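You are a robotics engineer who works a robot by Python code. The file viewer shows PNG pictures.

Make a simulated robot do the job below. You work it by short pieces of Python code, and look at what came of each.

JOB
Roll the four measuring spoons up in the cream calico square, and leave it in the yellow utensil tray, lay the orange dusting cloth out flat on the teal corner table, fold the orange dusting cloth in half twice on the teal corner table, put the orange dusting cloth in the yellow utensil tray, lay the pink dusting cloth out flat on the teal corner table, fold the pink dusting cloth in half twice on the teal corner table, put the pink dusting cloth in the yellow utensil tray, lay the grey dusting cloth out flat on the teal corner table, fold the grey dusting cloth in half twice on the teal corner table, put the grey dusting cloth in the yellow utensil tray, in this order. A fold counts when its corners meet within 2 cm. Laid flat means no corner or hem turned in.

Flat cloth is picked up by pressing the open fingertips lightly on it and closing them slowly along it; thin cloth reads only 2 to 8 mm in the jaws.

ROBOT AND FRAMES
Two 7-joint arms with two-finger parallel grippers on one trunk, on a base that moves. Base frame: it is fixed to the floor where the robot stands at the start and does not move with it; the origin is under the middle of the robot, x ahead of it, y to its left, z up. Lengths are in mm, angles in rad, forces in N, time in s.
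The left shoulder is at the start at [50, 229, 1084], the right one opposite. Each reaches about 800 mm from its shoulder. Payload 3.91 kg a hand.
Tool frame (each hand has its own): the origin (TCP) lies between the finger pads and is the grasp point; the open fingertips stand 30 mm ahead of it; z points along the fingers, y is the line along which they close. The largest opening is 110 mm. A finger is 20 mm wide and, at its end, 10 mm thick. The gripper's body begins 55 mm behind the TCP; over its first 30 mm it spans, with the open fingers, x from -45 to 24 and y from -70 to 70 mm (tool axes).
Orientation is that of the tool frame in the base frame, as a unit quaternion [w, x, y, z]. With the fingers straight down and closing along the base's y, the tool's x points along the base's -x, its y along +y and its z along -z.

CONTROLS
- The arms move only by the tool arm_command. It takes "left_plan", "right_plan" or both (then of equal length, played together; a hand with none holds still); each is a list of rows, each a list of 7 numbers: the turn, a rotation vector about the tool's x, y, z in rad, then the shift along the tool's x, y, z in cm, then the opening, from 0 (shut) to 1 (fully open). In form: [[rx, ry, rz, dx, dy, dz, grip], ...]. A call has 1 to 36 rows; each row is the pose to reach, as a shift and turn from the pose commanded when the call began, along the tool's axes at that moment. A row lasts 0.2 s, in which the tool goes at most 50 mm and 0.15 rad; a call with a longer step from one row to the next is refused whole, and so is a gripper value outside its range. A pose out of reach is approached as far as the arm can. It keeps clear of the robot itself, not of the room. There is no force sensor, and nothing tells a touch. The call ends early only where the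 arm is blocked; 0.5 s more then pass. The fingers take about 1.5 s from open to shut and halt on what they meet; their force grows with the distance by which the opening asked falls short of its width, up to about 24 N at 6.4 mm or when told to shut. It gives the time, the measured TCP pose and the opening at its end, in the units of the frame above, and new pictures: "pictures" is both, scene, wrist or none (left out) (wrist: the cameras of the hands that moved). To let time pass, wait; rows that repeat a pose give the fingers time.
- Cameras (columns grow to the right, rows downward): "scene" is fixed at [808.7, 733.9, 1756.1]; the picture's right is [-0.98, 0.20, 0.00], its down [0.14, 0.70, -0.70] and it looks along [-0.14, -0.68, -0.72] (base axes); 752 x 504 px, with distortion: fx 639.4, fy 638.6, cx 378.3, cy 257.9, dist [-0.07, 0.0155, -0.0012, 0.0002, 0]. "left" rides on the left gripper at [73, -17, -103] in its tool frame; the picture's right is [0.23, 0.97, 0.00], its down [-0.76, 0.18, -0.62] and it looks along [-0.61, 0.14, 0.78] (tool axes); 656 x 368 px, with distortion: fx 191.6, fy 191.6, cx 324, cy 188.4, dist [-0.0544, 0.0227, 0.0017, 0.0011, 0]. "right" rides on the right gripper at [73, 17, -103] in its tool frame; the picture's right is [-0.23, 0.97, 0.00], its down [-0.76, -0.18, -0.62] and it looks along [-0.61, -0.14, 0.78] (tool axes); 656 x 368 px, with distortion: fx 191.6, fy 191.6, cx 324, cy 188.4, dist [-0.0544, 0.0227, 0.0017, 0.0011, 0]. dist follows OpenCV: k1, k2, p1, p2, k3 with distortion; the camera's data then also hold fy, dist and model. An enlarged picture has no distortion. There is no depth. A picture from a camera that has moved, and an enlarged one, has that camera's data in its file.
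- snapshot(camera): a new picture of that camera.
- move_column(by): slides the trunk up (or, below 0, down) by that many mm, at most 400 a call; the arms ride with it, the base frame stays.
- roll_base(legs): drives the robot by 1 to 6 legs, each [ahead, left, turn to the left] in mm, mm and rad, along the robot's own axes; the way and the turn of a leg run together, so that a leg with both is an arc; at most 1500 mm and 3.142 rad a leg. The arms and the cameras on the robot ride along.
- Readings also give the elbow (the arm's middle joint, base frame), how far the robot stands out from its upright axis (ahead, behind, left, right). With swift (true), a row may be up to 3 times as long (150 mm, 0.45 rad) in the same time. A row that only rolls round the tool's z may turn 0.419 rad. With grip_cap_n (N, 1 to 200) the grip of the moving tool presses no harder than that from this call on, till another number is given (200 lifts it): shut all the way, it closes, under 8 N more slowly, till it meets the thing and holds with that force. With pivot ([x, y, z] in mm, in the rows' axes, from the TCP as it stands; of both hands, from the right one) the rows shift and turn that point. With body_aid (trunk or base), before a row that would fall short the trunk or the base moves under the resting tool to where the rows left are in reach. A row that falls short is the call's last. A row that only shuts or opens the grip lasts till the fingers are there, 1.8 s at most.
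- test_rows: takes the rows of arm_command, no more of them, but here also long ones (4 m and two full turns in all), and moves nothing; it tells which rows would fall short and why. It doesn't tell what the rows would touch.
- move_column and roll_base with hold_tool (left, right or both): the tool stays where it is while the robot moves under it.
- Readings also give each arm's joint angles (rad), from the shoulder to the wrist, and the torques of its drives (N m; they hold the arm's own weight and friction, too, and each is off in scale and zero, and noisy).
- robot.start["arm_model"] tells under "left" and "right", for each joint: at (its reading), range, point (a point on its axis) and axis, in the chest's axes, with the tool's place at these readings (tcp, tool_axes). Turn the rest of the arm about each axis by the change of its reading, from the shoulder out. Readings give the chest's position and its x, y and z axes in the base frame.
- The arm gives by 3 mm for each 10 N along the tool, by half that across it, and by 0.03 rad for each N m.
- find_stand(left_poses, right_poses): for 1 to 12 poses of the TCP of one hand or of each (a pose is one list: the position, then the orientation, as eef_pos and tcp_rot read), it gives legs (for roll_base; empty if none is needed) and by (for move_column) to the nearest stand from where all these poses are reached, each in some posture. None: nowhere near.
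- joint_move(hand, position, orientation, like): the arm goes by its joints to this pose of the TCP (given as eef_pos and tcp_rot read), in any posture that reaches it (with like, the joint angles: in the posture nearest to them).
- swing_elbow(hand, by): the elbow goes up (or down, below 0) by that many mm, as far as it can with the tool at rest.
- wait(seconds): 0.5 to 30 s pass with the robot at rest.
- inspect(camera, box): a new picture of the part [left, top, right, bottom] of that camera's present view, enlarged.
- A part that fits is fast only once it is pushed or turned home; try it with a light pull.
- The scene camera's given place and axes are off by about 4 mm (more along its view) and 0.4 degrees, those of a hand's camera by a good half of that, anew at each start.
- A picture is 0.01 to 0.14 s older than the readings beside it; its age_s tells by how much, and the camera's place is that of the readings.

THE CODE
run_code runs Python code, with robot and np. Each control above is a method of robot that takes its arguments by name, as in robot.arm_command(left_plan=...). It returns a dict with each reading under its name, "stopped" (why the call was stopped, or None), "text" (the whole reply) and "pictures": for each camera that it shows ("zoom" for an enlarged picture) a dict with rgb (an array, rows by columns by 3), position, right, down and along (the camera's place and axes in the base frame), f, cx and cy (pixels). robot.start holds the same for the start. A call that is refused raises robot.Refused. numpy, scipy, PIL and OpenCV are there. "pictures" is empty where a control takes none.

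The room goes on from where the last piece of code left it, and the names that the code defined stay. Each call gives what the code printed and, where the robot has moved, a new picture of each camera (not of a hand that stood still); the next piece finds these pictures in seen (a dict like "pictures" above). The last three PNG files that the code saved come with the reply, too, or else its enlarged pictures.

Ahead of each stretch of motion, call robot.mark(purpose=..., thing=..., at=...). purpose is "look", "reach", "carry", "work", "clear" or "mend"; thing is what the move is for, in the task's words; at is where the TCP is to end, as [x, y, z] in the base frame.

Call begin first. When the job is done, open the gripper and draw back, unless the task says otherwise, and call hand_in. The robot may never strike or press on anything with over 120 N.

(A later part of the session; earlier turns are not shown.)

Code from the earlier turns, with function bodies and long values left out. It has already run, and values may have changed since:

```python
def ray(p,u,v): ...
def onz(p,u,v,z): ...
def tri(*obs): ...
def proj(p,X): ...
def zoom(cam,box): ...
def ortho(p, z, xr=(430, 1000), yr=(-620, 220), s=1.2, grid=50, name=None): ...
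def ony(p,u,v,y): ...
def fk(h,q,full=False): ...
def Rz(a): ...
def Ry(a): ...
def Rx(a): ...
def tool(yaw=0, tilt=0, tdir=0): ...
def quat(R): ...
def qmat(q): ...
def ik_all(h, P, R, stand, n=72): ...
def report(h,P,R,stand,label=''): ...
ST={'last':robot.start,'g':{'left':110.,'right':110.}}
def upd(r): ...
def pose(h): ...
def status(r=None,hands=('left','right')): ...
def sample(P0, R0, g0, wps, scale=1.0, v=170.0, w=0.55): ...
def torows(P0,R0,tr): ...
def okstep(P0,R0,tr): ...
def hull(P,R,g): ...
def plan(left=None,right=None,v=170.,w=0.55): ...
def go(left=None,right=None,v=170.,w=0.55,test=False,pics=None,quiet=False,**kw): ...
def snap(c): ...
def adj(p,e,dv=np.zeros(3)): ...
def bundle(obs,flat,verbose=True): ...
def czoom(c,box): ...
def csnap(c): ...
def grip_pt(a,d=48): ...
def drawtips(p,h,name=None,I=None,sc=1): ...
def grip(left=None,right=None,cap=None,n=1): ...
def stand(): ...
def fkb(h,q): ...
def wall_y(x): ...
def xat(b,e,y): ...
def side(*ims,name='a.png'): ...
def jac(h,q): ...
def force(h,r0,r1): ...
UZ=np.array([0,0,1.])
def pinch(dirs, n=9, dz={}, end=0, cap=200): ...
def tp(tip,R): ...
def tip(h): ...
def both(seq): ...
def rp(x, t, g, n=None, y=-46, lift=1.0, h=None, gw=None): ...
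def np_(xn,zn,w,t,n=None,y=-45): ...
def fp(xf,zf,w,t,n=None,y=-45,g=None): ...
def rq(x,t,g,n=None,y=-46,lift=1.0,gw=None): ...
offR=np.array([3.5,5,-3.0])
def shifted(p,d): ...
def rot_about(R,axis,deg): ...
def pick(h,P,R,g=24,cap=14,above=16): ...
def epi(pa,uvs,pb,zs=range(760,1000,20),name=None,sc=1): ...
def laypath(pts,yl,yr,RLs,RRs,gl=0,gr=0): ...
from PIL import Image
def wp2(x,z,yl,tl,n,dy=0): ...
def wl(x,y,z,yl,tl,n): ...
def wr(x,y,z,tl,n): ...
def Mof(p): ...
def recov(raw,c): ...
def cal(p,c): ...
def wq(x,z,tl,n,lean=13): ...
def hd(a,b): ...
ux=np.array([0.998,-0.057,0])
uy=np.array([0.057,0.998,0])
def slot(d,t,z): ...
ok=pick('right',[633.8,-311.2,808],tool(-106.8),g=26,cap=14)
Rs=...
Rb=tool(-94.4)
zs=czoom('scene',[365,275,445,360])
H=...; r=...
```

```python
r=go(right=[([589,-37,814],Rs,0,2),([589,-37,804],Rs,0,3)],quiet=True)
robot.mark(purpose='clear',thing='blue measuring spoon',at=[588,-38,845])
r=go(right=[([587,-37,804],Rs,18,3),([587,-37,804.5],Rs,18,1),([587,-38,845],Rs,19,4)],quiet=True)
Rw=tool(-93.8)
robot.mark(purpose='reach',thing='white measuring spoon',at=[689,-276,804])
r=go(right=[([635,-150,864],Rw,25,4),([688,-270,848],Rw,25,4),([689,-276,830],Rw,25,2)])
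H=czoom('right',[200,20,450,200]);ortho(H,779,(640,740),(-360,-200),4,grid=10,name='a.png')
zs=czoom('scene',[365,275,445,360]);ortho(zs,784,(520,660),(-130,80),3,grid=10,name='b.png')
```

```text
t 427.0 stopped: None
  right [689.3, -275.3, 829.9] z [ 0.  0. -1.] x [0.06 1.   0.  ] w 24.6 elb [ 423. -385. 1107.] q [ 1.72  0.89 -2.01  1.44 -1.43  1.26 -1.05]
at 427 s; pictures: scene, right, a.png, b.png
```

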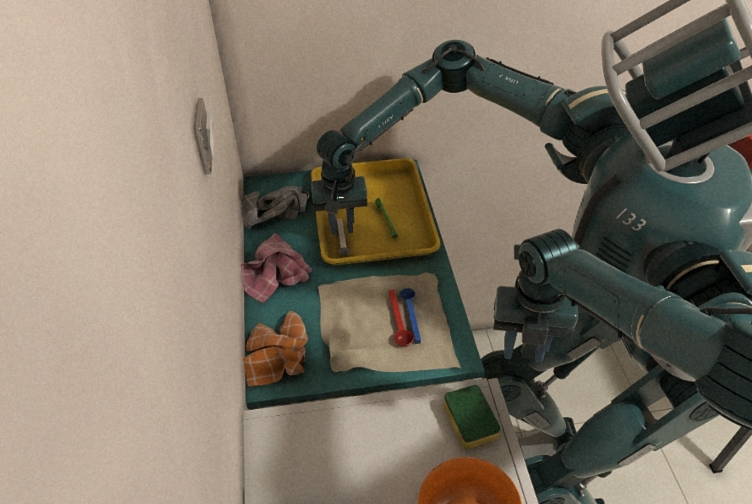

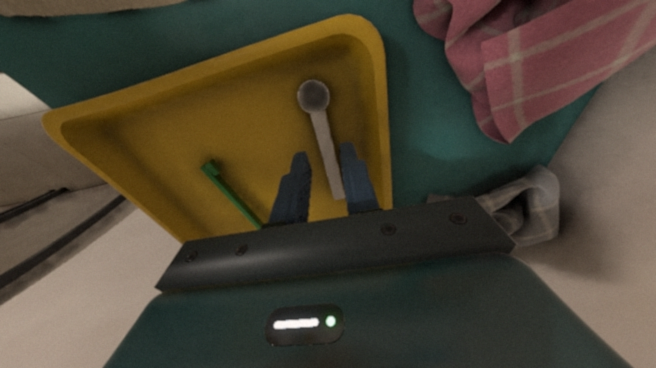

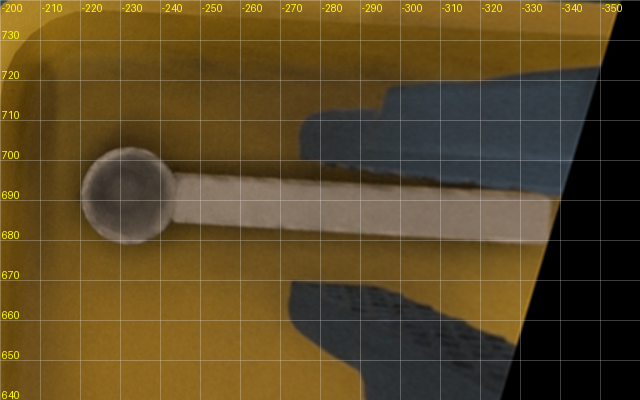

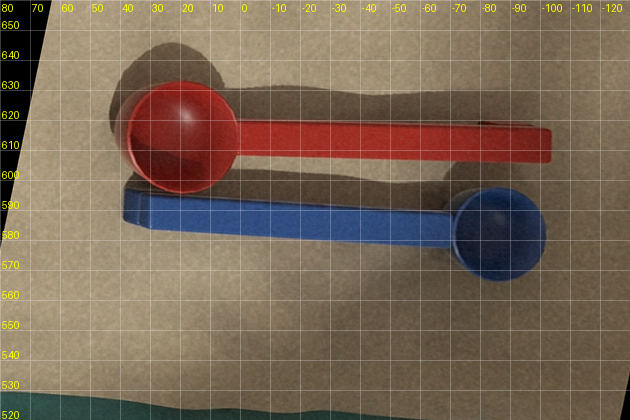

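```python
r=go(right=[([688.8,-276,804],Rw,24,4)],quiet=True)
if not r['stopped'] and abs(pose('right')[0][2]-804)<2.5:
    grip(right=0,cap=14)
    Rs2=tool(-94.6);P=np.array([568.3,-13,803.])
    robot.mark(purpose='carry',thing='white measuring spoon',at=[float(x) for x in P])
    r=go(right=[([685,-272,850],Rw,0,3),([620,-130,862],Rs2,0,4),(P+[1,-8,36],Rs2,0,4),(P+[0,0,12],Rs2,0,3)])
    H=czoom('right',[200,20,450,200]);Image.fromarray(H['rgb']).save('a.png')
    ortho(H,782,(540,640),(-100,80),4,grid=10,name='z.png')
```

```text
widths 35.9 11.3 None
t 433.4 stopped: None
  right [569.1, -13.4, 815.4] z [-0.  0. -1.] x [0.07 1.   0.  ] w 11.3 elb [ 501. -286. 1114.] q [ 1.7   0.48 -1.98  1.94 -1.58  1.2  -0.1 ]
at 433 s; pictures: scene, right, a.png, z.png
```

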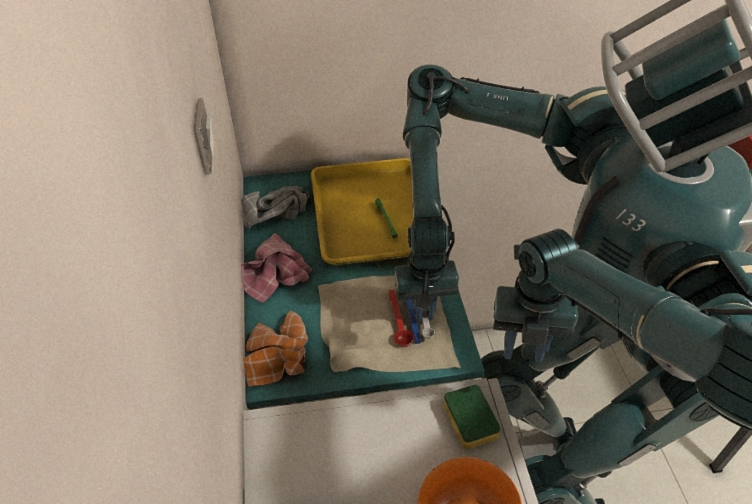

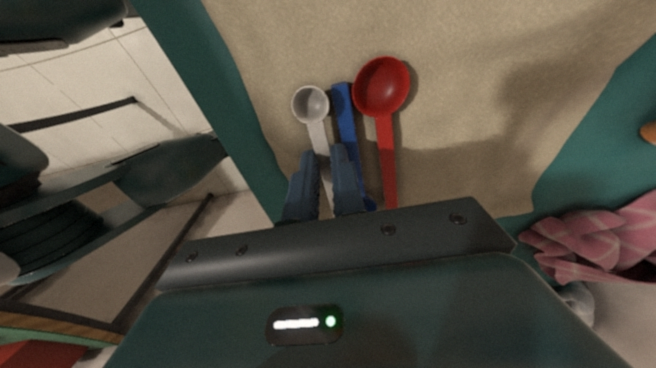

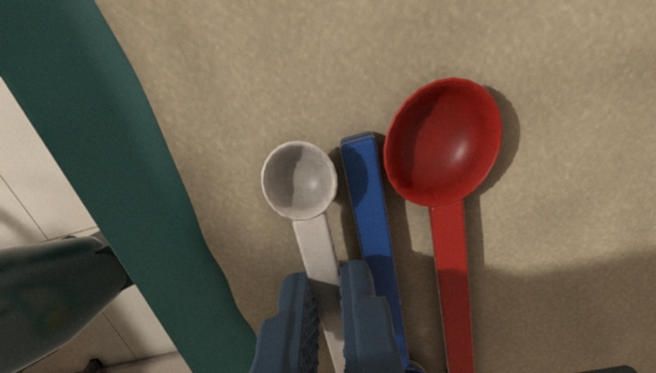

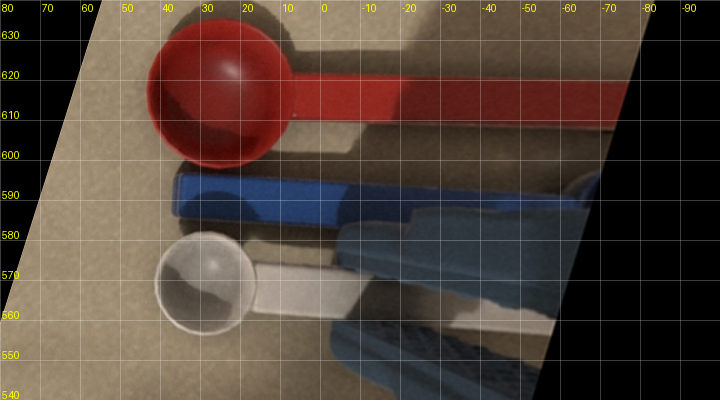

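```python
r=go(right=[([566.3,-13,803],Rs2,0,4)],quiet=True)
robot.mark(purpose='clear',thing='white measuring spoon',at=[565,-14,845])
r=go(right=[([564,-13,803],Rs2,18,3),([564,-13,803.5],Rs2,18,1),([564,-14,845],Rs2,19,4)],quiet=True)
Rg=tool(-82.3)
robot.mark(purpose='reach',thing='green measuring spoon',at=[583,-326,802])
r=go(right=[([572,-170,864],tool(-88),22,4),([582,-318,848],Rg,22,4),([582.7,-326,830],Rg,22,2)])
H=czoom('right',[200,20,450,200]);ortho(H,783,(540,640),(-400,-240),4,grid=10,name='a.png')
zs=czoom('scene',[365,275,445,360]);ortho(zs,784,(520,660),(-130,80),3,grid=10,name='b.png')
```

```text
t 439.1 stopped: None
  right [582.6, -325.4, 830.3] z [-0.  0. -1.] x [-0.13  0.99  0.  ] w 22.3 elb [ 318. -442. 1103.] q [ 1.84  1.28 -2.1   1.82 -1.56  1.29 -1.22]
at 439 s; pictures: scene, right, a.png, b.png
```

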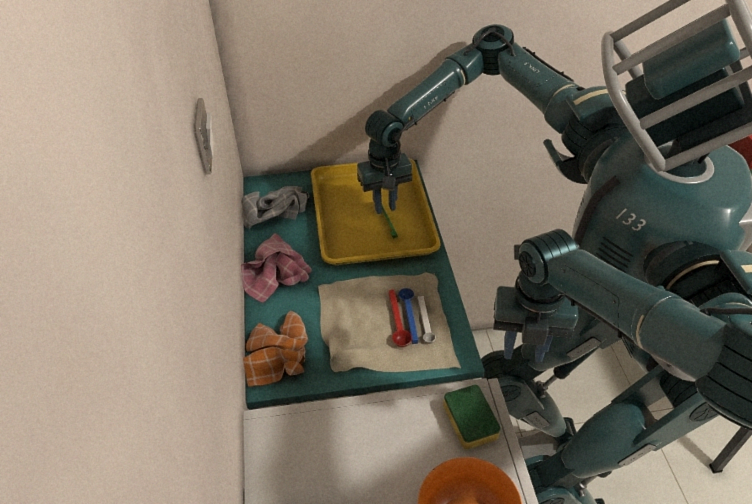

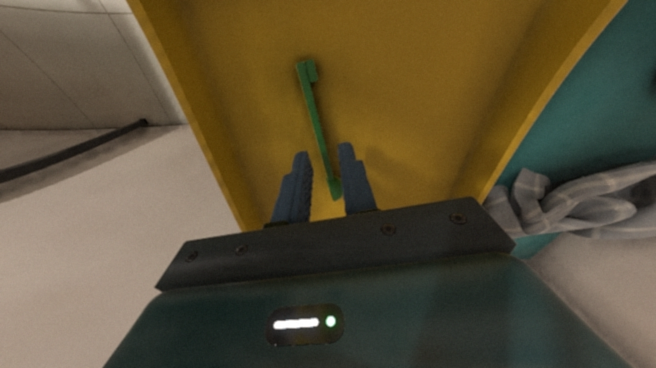

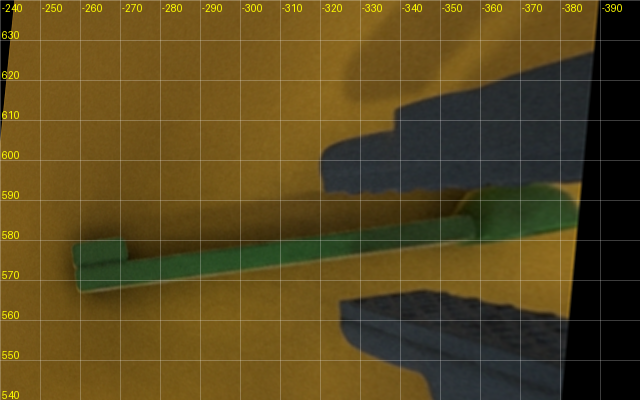

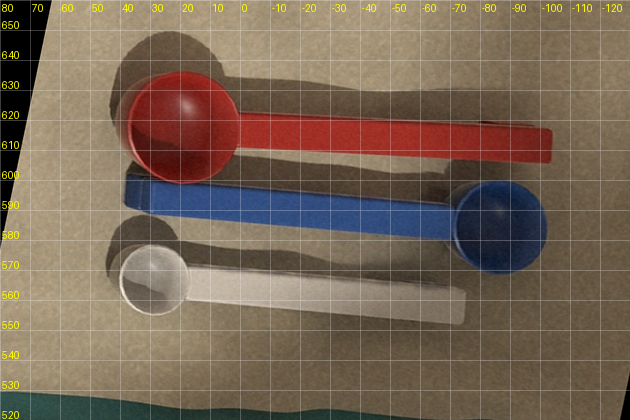

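```python
r=go(right=[([579.3,-326,801.5],Rg,21,4)],quiet=True)
if not r['stopped'] and abs(pose('right')[0][2]-801.5)<2.5:
    grip(right=0,cap=14)
    Rs3=tool(-96);P=np.array([637,-40,801.])
    robot.mark(purpose='carry',thing='green measuring spoon',at=[float(x) for x in P])
    r=go(right=[([581,-320,850],Rg,0,3),([612,-170,864],tool(-90),0,4),(P+[0,-8,40],Rs3,0,4),(P+[0,0,18],Rs3,0,3)])
    H=czoom('right',[200,20,450,200]);Image.fromarray(H['rgb']).save('a.png')
    ortho(H,783,(570,670),(-100,80),4,grid=10,name='z.png')
```

```text
widths 35.9 5.3 None
t 445.5 stopped: None
  right [635.8, -39.6, 818.3] z [ 0.  0. -1.] x [0.1 1.  0. ] w 5.3 elb [ 501. -286. 1116.] q [ 1.71  0.49 -2.    1.71 -1.49  1.2  -0.33]
at 446 s; pictures: scene, right, a.png, z.png
```

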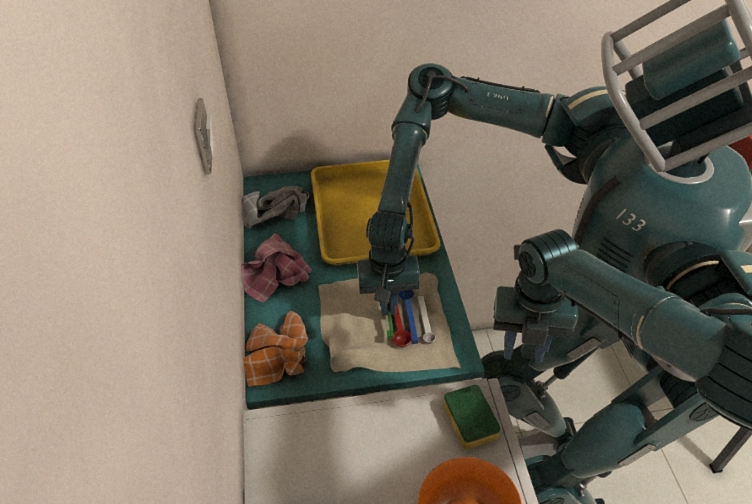

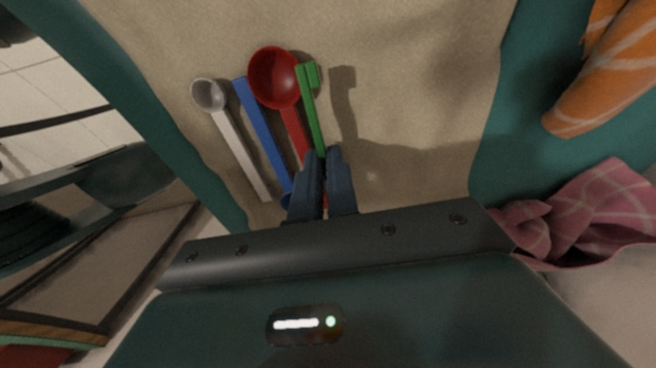

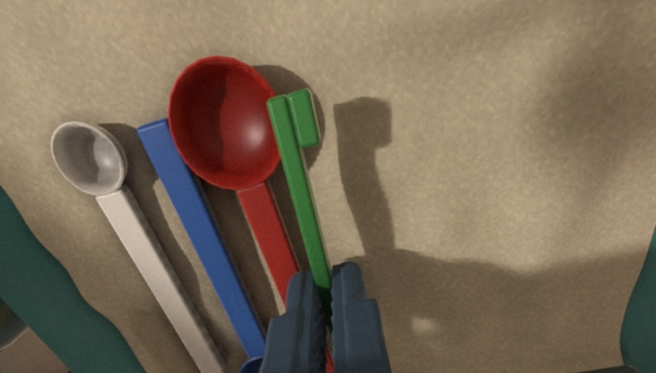

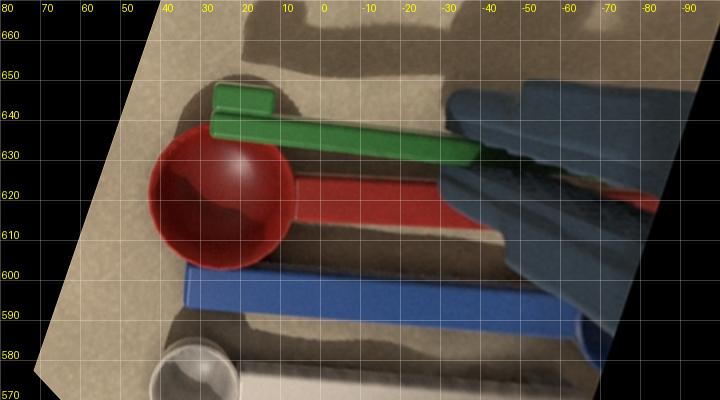

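```python
status()
P_,R_=pose('right')
assert abs(P_[2]-818.3)<2 and ST['last']['right_width']>4
robot.mark(purpose='carry',thing='green measuring spoon',at=[638.5,-40,801])
r=go(right=[([638.5,-40,810],Rs3,0,2),([638.5,-40,800.5],Rs3,0,3)],quiet=True)
robot.mark(purpose='clear',thing='green measuring spoon',at=[641,-41,845])
r=go(right=[([641,-40,800.5],Rs3,13,3),([641,-40,801],Rs3,13,1),([641,-41,845],Rs3,15,4)],quiet=True)
robot.mark(purpose='reach',thing='cream calico square, near corners',at=[533,-130,835])
RRv=tool(-93.3);RLv=tool(86.7)
r=go(right=[([585,-100,856],RRv,34,4),([533,-130,835],RRv,36,5)],left=[([520,150,915],tool(80),36,4),([543,78,835],RLv,36,5)])
hl=csnap('left');hr=csnap('right')
side(ortho(hl,765,(490,670),(-30,120),3.5,grid=10),ortho(hr,766,(490,670),(-180,-30),3.5,grid=10),name='b.png')
```

```text
t 445.5 stopped: None
  left [479.3, 220.5, 984.6] z [-0.   -0.01 -1.  ] x [-0.34 -0.94  0.01] w 35.9 elb [ 406.  495. 1277.] q [ 2.52  0.71 -2.18  2.37 -1.    1.18 -0.55]
  right [635.8, -39.6, 818.3] z [ 0.  0. -1.] x [0.1 1.  0. ] w 5.3 elb [ 501. -286. 1116.] q [ 1.71  0.49 -2.    1.71 -1.49  1.2  -0.33]
t 451.6 stopped: None
  left [543.3, 78.8, 834.7] z [ 0.  0. -1.] x [-0.05 -1.   -0.  ] w 35.9 elb [ 523.  305. 1221.] q [ 2.07  0.06 -2.27  1.92 -1.21  0.84 -0.05]
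  right [533.3, -129.8, 834.9] z [-0. -0. -1.] x [ 0.06  1.   -0.  ] w 35.6 elb [ 416. -388. 1125.] q [ 1.82  0.91 -2.08  2.19 -1.62  1.24 -0.3 ]
at 452 s; pictures: scene, right, left, b.png
```

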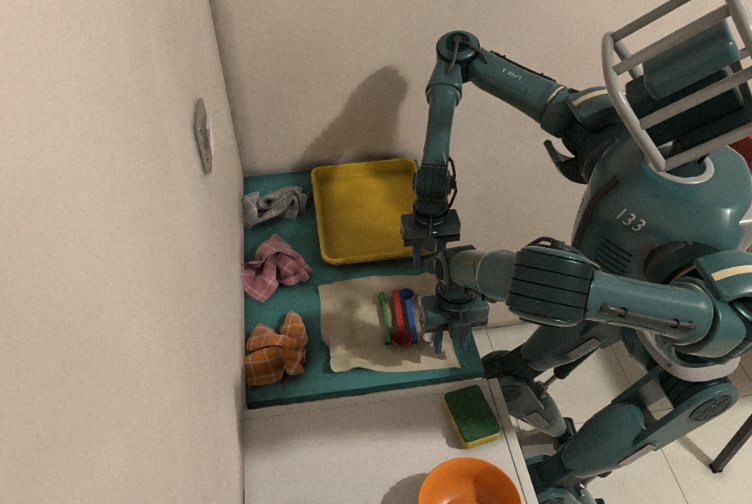

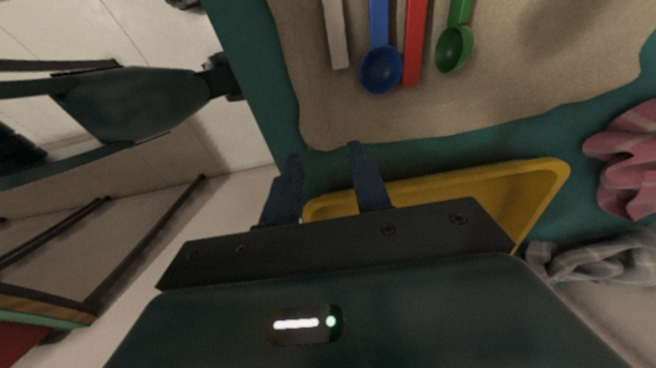

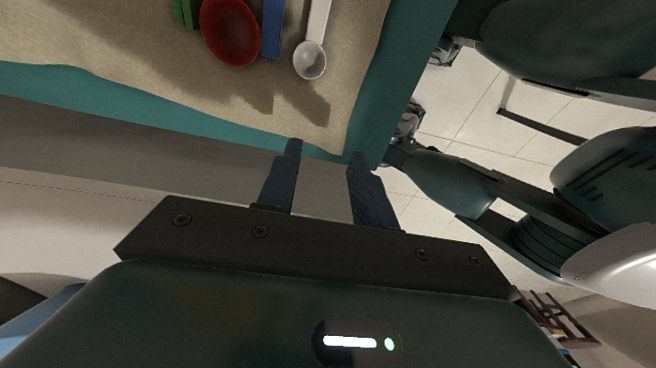

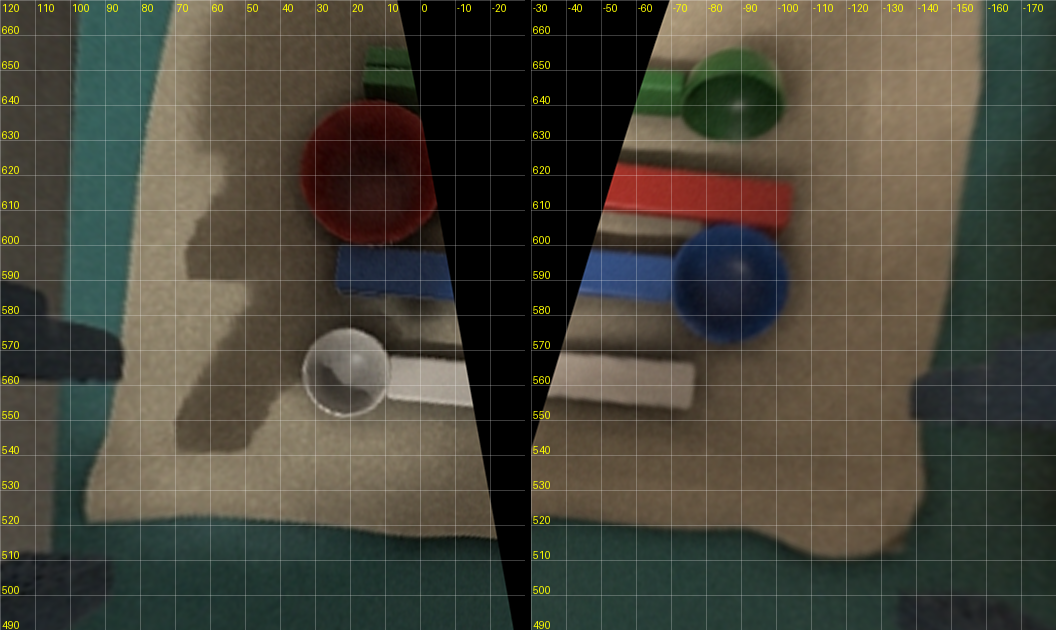

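```python
robot.mark(purpose='reach',thing='cream calico square, near corners',at=[531,-127,794])
r=go(left=[([540.5,79,805],RLv,31,3),([540.5,79,788],RLv,31,3)],right=[([531.5,-127,806],RLv@Rz(np.pi) if False else RRv,32,3),([531.5,-127,789.5],RRv,32,3)])
if not r['stopped']:
    robot.mark(purpose='work',thing='cream calico square, near edge',at=[547,-128,794])
    r=pinch({'left':ux*.5,'right':ux*.5},n=8)
hl=csnap('left');hr=csnap('right')
side(czoom('left',[180,0,460,190])['rgb'],czoom('right',[200,0,480,190])['rgb'],name='a.png')
```

```text
t 453.3 stopped: None
  left [540.7, 78.6, 792.1] z [ 0.   -0.01 -1.  ] x [-0.06 -1.    0.01] w 30.6 elb [ 536.  297. 1189.] q [ 1.96  0.04 -2.31  1.89 -1.33  0.78  0.01]
  right [531.7, -126.6, 794.1] z [ 0. -0. -1.] x [ 0.06  1.   -0.  ] w 31.5 elb [ 428. -379. 1109.] q [ 1.74  0.87 -2.14  2.16 -1.73  1.15 -0.26]
t 455.5 stopped: None
  left [555.5, 76.5, 792.4] z [-0.   -0.01 -1.  ] x [-0.06 -1.    0.01] w 2.1 elb [ 541.  305. 1177.] q [ 1.92  0.07 -2.28  1.83 -1.33  0.84 -0.05]
  right [546.8, -127.0, 794.1] z [ 0.  0. -1.] x [0.05 1.   0.  ] w 2.1 elb [ 433. -375. 1109.] q [ 1.73  0.85 -2.12  2.1  -1.7   1.14 -0.31]
at 456 s; pictures: scene, right, left, a.png
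```

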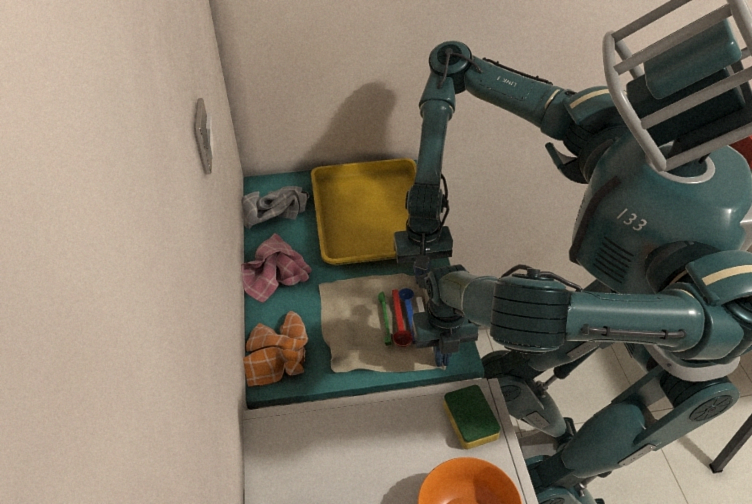

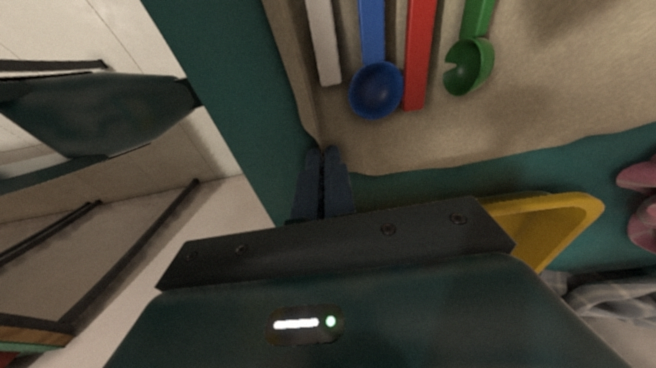

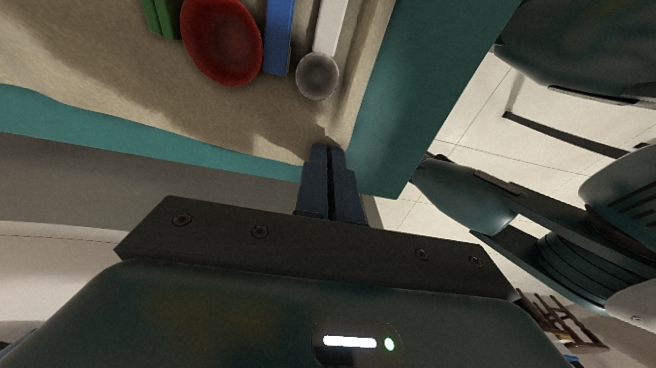

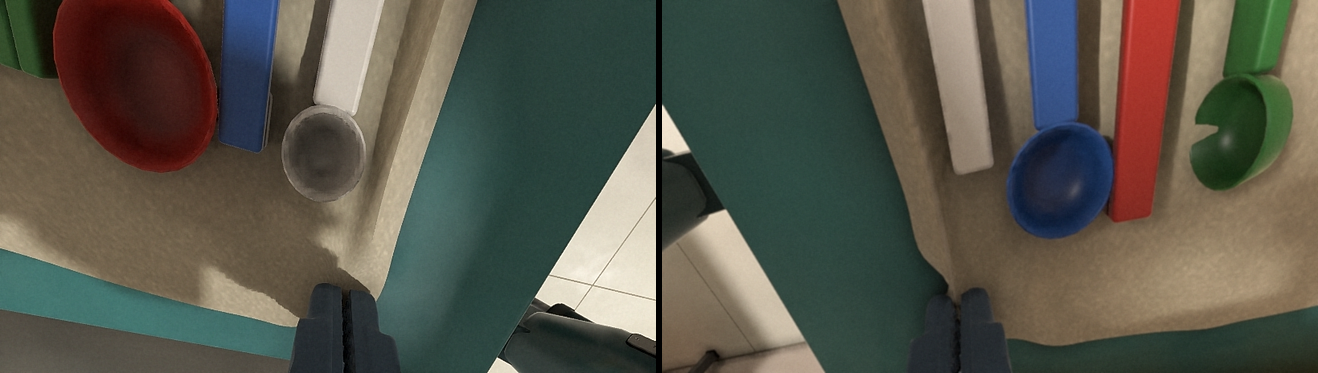

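```python
TL,TR=tip('left'),tip('right');print(TL,TR)
TL[2]=763.5;TR[2]=765.
robot.mark(purpose='work',thing='cream calico square, near edge',at=[585,-130,850])
r=go(**both([(4,18,0,0,3),(17,40,-5,0,4),(36,54,-12,0,4)]))
side(czoom('left',[160,0,480,200])['rgb'],czoom('right',[180,0,500,200])['rgb'],name='a.png')
zs=czoom('scene',[360,265,470,375]);Image.fromarray(zs['rgb']).save('z.png')
```

```text
[555.36656551  76.29156116 762.40102088] [ 546.80215925 -126.91518951  764.10011996]
t 458.1 stopped: None
  left [598.0, 73.5, 843.4] z [-0.21  0.01 -0.98] x [-0.07 -1.    0.  ] w 1.8 elb [ 545.  323. 1163.] q [ 1.86  0.13 -2.13  1.55 -1.02  1.17 -0.44]
  right [589.8, -130.0, 843.8] z [-0.21  0.02 -0.98] x [0.07 1.   0.  ] w 2.1 elb [ 451. -356. 1123.] q [ 1.77  0.76 -2.    1.81 -1.31  1.36 -0.58]
at 458 s; pictures: scene, right, left, a.png, z.png
```

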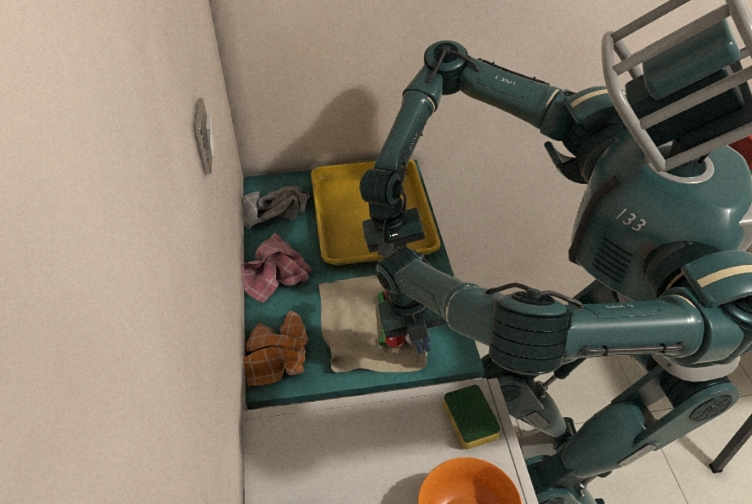

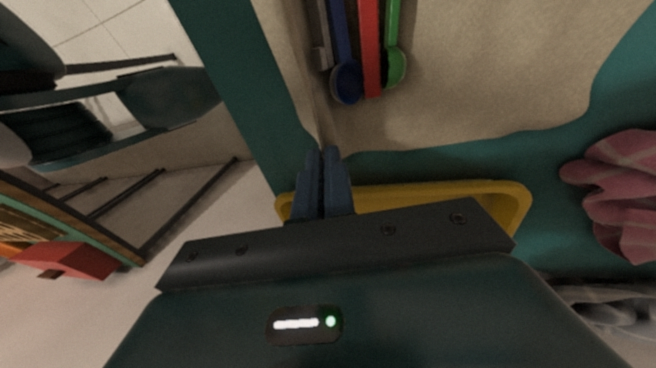

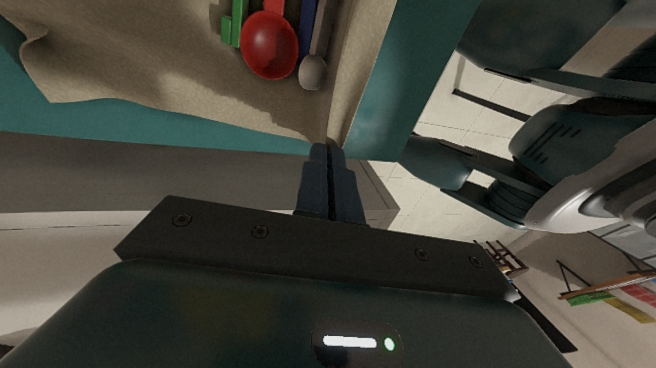

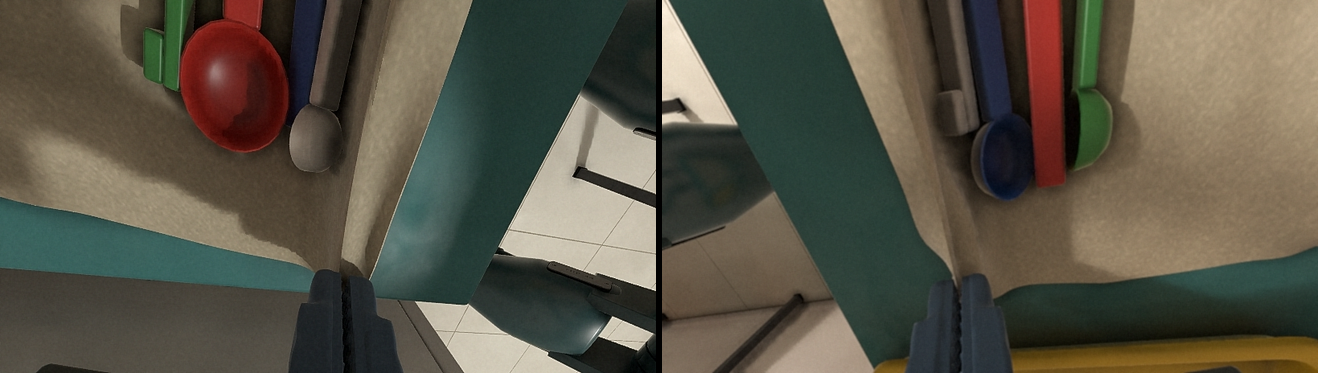

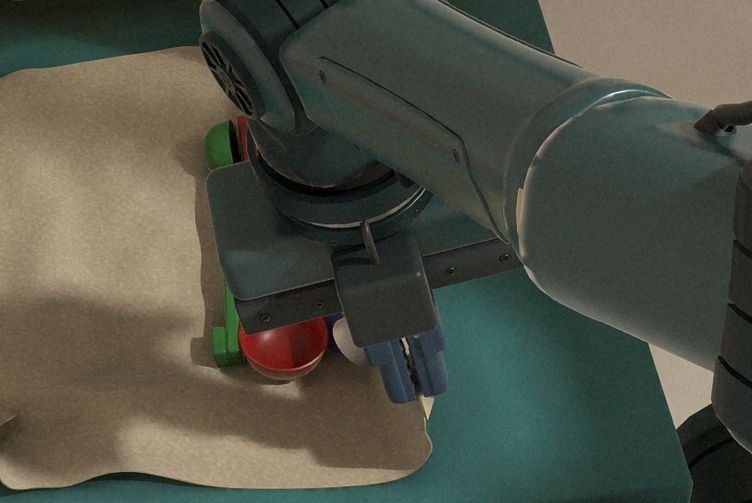

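```python
r=go(**both([(52,63,-16,0,3),(70,62,-22,0,4)]))
hl=czoom('left',[160,0,480,200]);hr=czoom('right',[180,0,500,200])
side(hl['rgb'],hr['rgb'],name='a.png')
zs=czoom('scene',[345,265,455,375]);Image.fromarray(zs['rgb']).save('z.png')
side(ortho(hl,778,(560,700),(-30,120),3.5,grid=10),ortho(hr,779,(560,700),(-180,-30),3.5,grid=10),name='b.png')
```

```text
t 460.1 stopped: None
  left [636.0, 70.9, 852.4] z [-0.38  0.02 -0.93] x [-0.07 -1.   -0.  ] w 1.8 elb [ 551.  302. 1131.] q [ 1.75  0.07 -2.07  1.19 -0.88  1.43 -0.67]
  right [627.9, -133.2, 854.8] z [-0.37  0.03 -0.93] x [0.07 1.   0.  ] w 2.1 elb [ 478. -323. 1118.] q [ 1.73  0.63 -1.98  1.48 -1.12  1.53 -0.79]
at 461 s; pictures: scene, right, left, a.png, z.png, b.png
```

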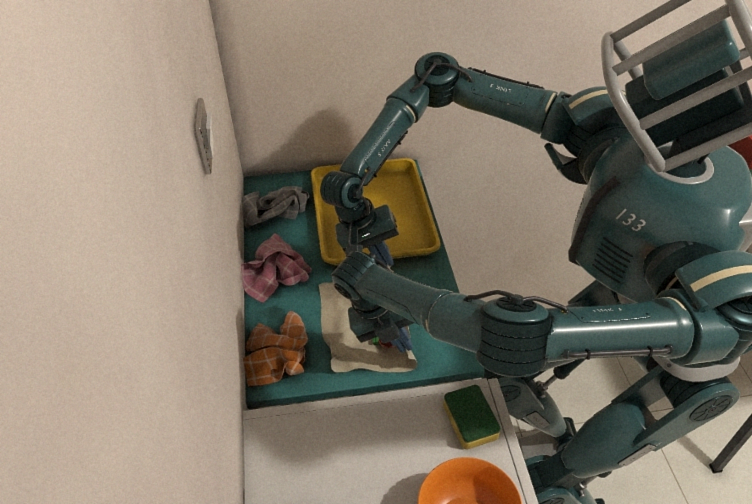

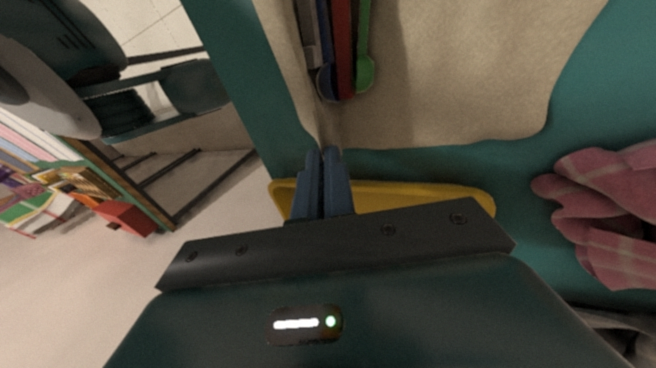

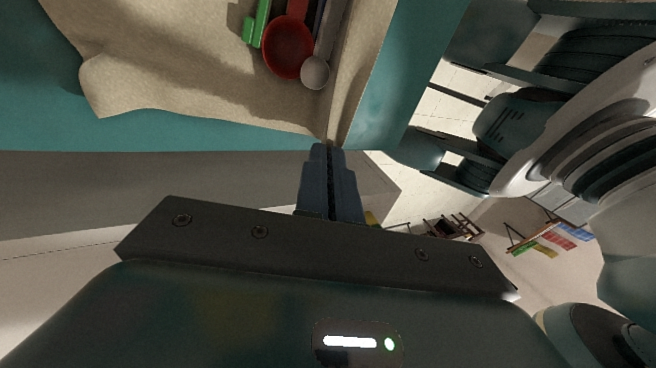

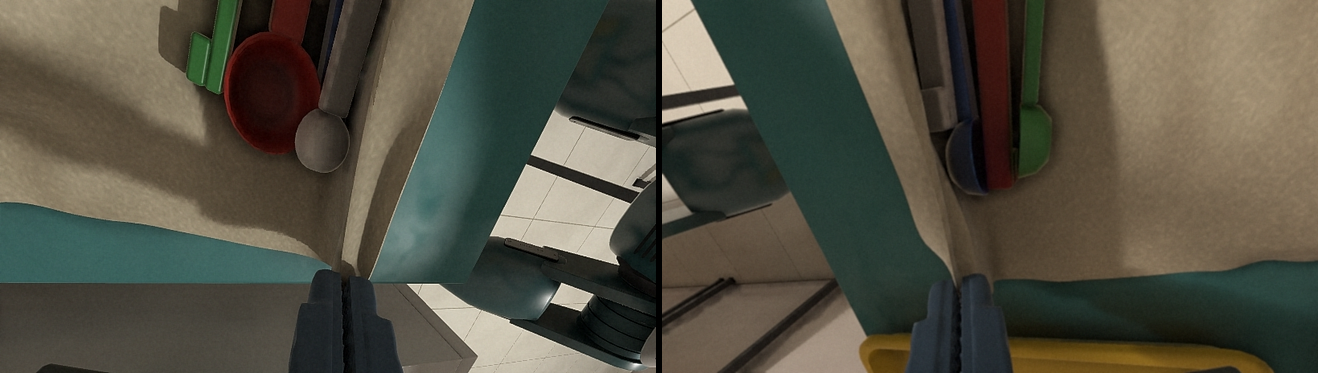

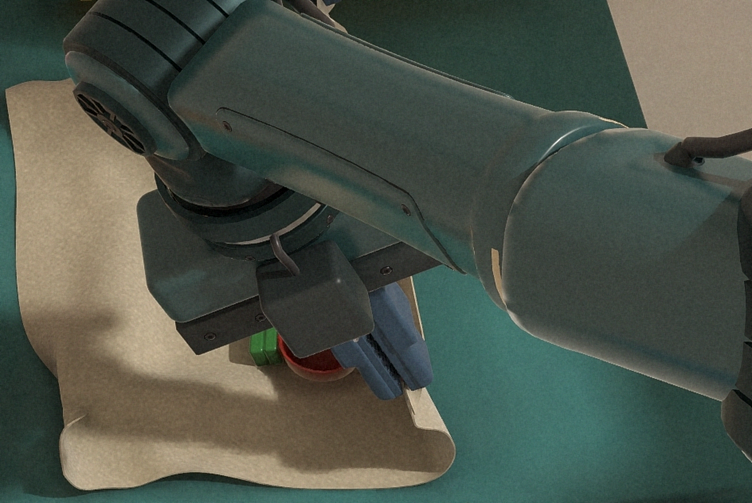

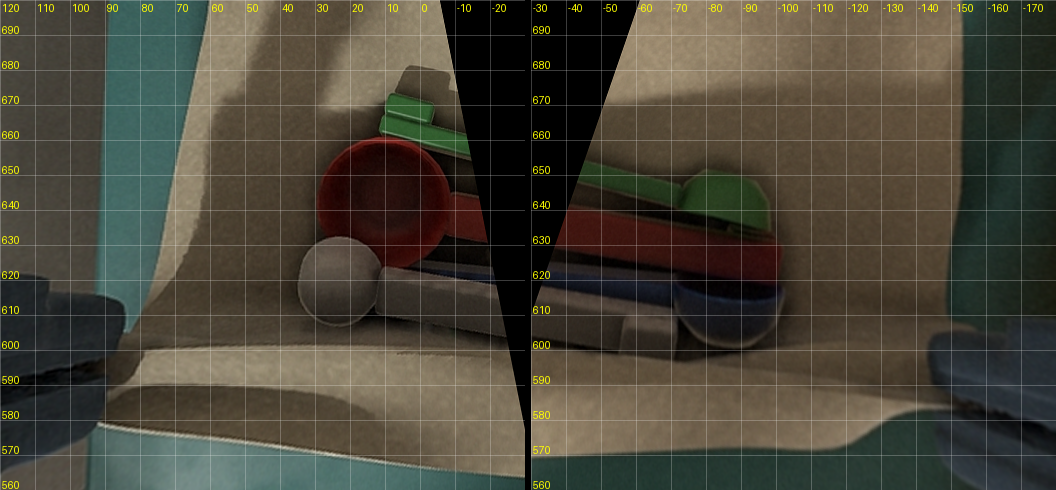

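```python
r=go(**both([(88,52,-27,0,3),(102,36,-30,0,3)]),quiet=True)
robot.mark(purpose='clear',thing='cream calico square',at=[700,-135,870])
r=go(**both([(107,35,-28,16,3),(130,38,-14,20,4),(150,62,-4,30,3),(172,66,0,34,3)]))
hl=csnap('left');hr=csnap('right')
side(ortho(hl,766,(580,790),(-30,120),3.2,grid=10),ortho(hr,767,(580,790),(-180,-30),3.2,grid=10),name='b.png')
zs=czoom('scene',[310,265,440,385]);Image.fromarray(zs['rgb']).save('z.png')
```

```text
t 465.7 stopped: None
  left [727.3, 65.4, 859.4] z [ 0.01  0.   -1.  ] x [-0.07 -1.   -0.  ] w 33.8 elb [ 547.  286. 1148.] q [ 1.81  0.01 -2.14  1.09 -1.07  1.2  -0.69]
  right [718.5, -139.6, 860.0] z [-0. -0. -1.] x [ 0.07  1.   -0.  ] w 34.0 elb [ 485. -310. 1129.] q [ 1.76  0.58 -2.    1.39 -1.35  1.3  -0.8 ]
at 466 s; pictures: scene, right, left, b.png, z.png
```

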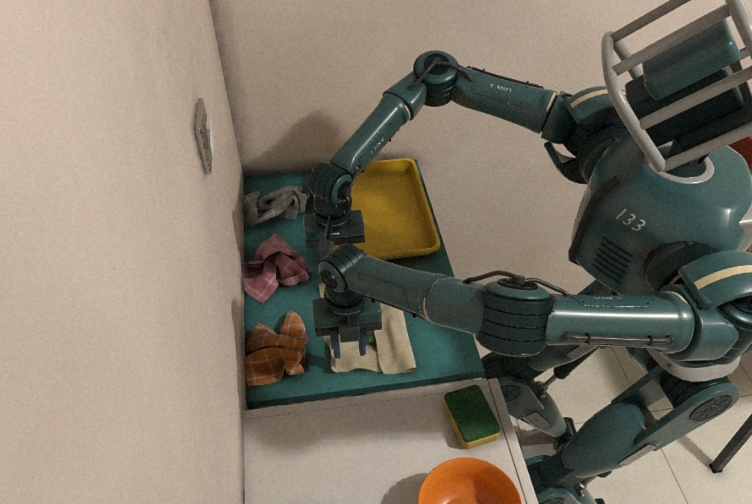

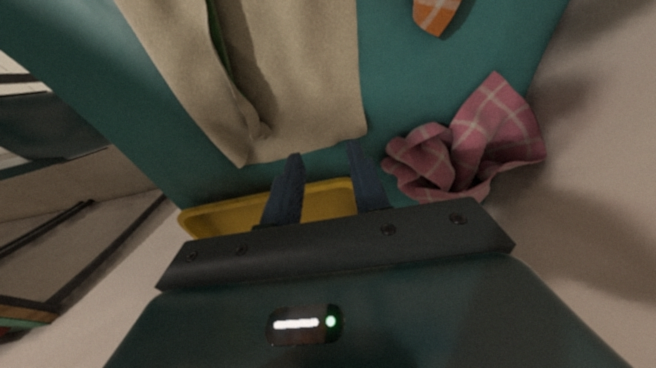

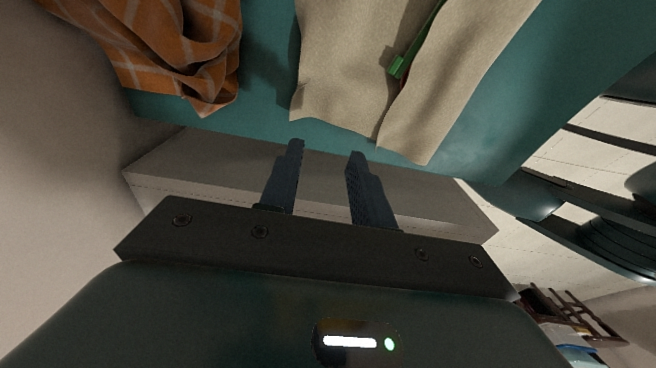

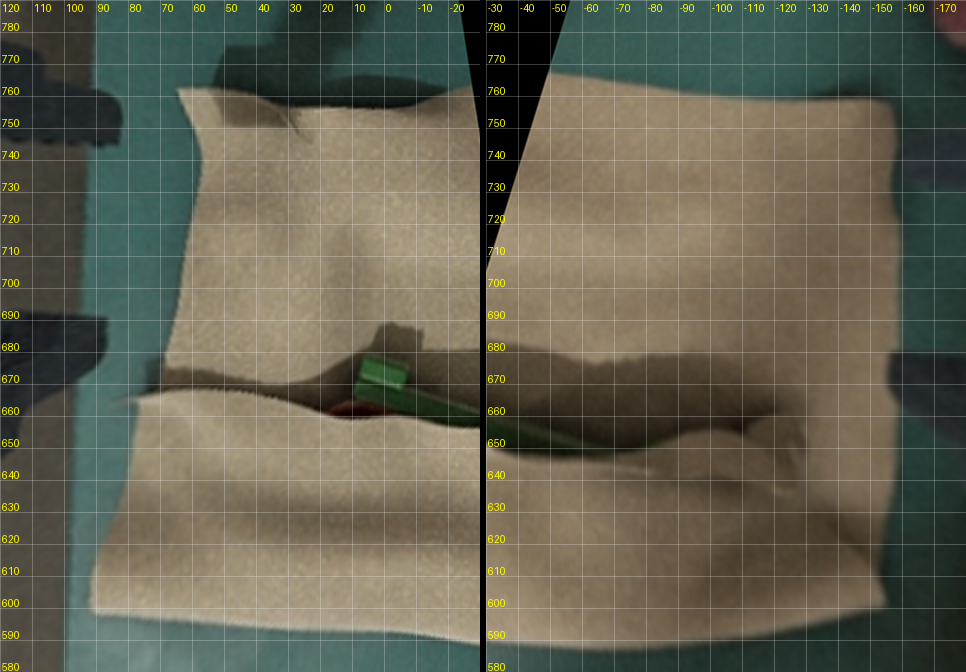

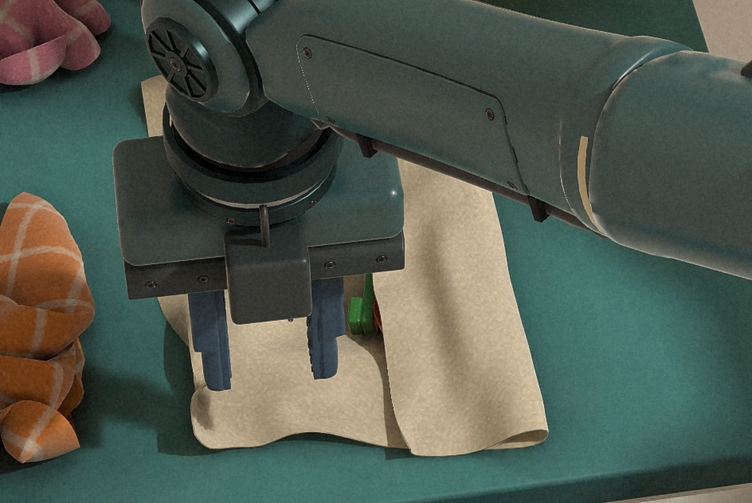

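```python
def RLl(t=0,lean=4): return rot_about(rot_about(tool(86.7),ux,-lean),uy,-t)
def RRl(t=0,lean=4): return rot_about(rot_about(tool(-93.3),ux,lean),uy,-t)
print(RLl()[:,2],RRl()[:,2],RLl(20)[:,2])
robot.mark(purpose='reach',thing='cream calico square, far corners',at=[738,-147,794])
r=go(left=[(tp([737,50,785],RLl()),RLl(),34,4),(tp([737,49,759],RLl()),RLl(),34,4)],right=[(tp([738,-145,786],RRl()),RRl(),34,4),(tp([738,-145,760.5],RRl()),RRl(),34,4)])
if not r['stopped']:
    robot.mark(purpose='work',thing='cream calico square, far edge',at=[721,-146,794])
    r=pinch({'left':-ux*.5,'right':-ux*.5},n=9)
side(czoom('left',[180,0,520,200])['rgb'],czoom('right',[140,0,480,200])['rgb'],name='a.png')
```

```text
[-0.0039776  -0.06964298 -0.99756405] [ 0.0039776   0.06964298 -0.99756405] [ 0.33665427 -0.0890979  -0.93740358]
t 467.5 stopped: None
  left [737.4, 51.2, 793.7] z [-0.   -0.07 -1.  ] x [-0.06 -1.    0.07] w 33.8 elb [ 552.  272. 1094.] q [ 1.64 -0.03 -2.14  0.93 -1.1   1.11 -0.75]
  right [737.9, -147.2, 795.9] z [ 0.01  0.07 -1.  ] x [0.06 1.   0.07] w 34.0 elb [ 493. -304. 1086.] q [ 1.6   0.55 -1.98  1.23 -1.35  1.17 -0.93]
t 470.0 stopped: None
  left [721.0, 52.1, 793.6] z [ 0.   -0.07 -1.  ] x [-0.06 -1.    0.07] w 2.3 elb [ 553.  282. 1105.] q [ 1.67 -0.   -2.16  1.06 -1.12  1.07 -0.67]
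  right [722.1, -145.7, 795.7] z [ 0.01  0.07 -1.  ] x [0.05 1.   0.07] w 2.1 elb [ 485. -316. 1089.] q [ 1.62  0.6  -1.99  1.33 -1.38  1.15 -0.88]
at 470 s; pictures: scene, right, left, a.png
```

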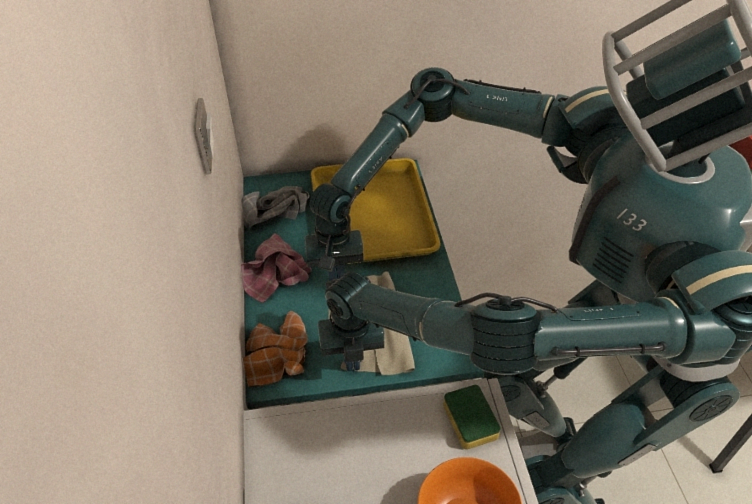

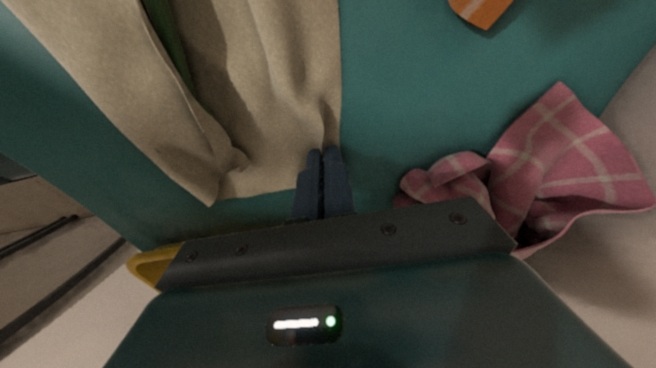

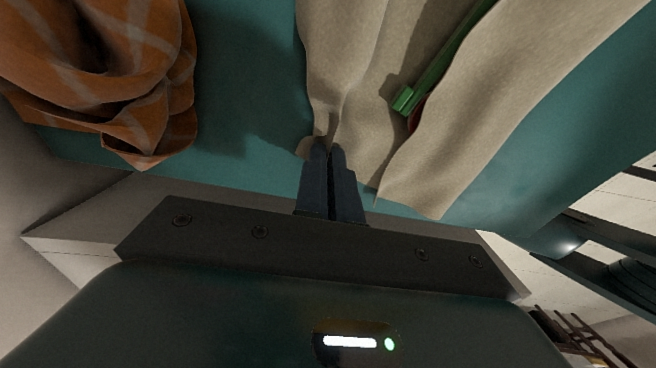

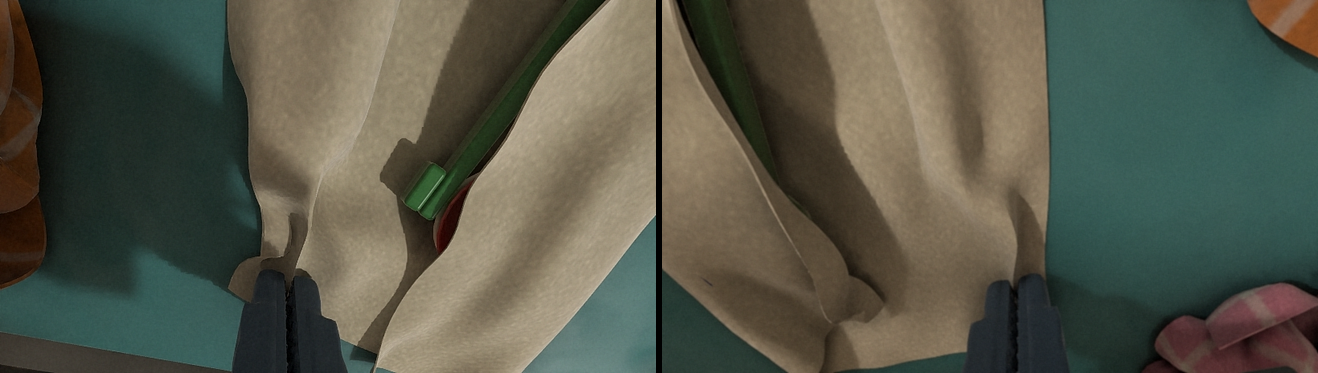

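```python
TL,TR=tip('left'),tip('right');print(TL,TR)
TL[2]=763.5;TR[2]=765.
def both2(seq):
    L=[];Rr=[]
    for dx,dz,t,g,n,sp in seq:
        a=RLl(t,3);b=RRl(t,3)
        L.append((tp(TL+ux*dx+UZ*dz+uy*sp,a),a,g,n));Rr.append((tp(TR+ux*dx+UZ*dz,b),b,g,n))
    return dict(left=L,right=Rr)
robot.mark(purpose='work',thing='cream calico square, far edge',at=[660,-142,855])
r=go(**both2([(-8,22,0,0,3,4),(-32,50,6,0,4,9),(-60,62,12,0,4,10)]))
hl=czoom('left',[180,0,520,200]);hr=czoom('right',[140,0,480,200])
side(hl['rgb'],hr['rgb'],name='a.png')
zs=czoom('scene',[345,265,455,385]);Image.fromarray(zs['rgb']).save('z.png')
```

```text
[721.11048851  50.06094113 763.66958017] [ 722.53798422 -143.54876688  765.78043507]
t 472.7 stopped: None
  left [655.5, 65.8, 851.1] z [ 0.19 -0.07 -0.98] x [-0.07 -1.    0.05] w 2.1 elb [ 535.  320. 1194.] q [ 1.97  0.12 -2.22  1.64 -1.36  0.89 -0.2 ]
  right [655.0, -141.3, 851.4] z [ 0.2   0.04 -0.98] x [0.05 1.   0.05] w 2.1 elb [ 436. -368. 1134.] q [ 1.84  0.82 -2.06  1.87 -1.64  1.1  -0.5 ]
at 473 s; pictures: scene, right, left, a.png, z.png
```

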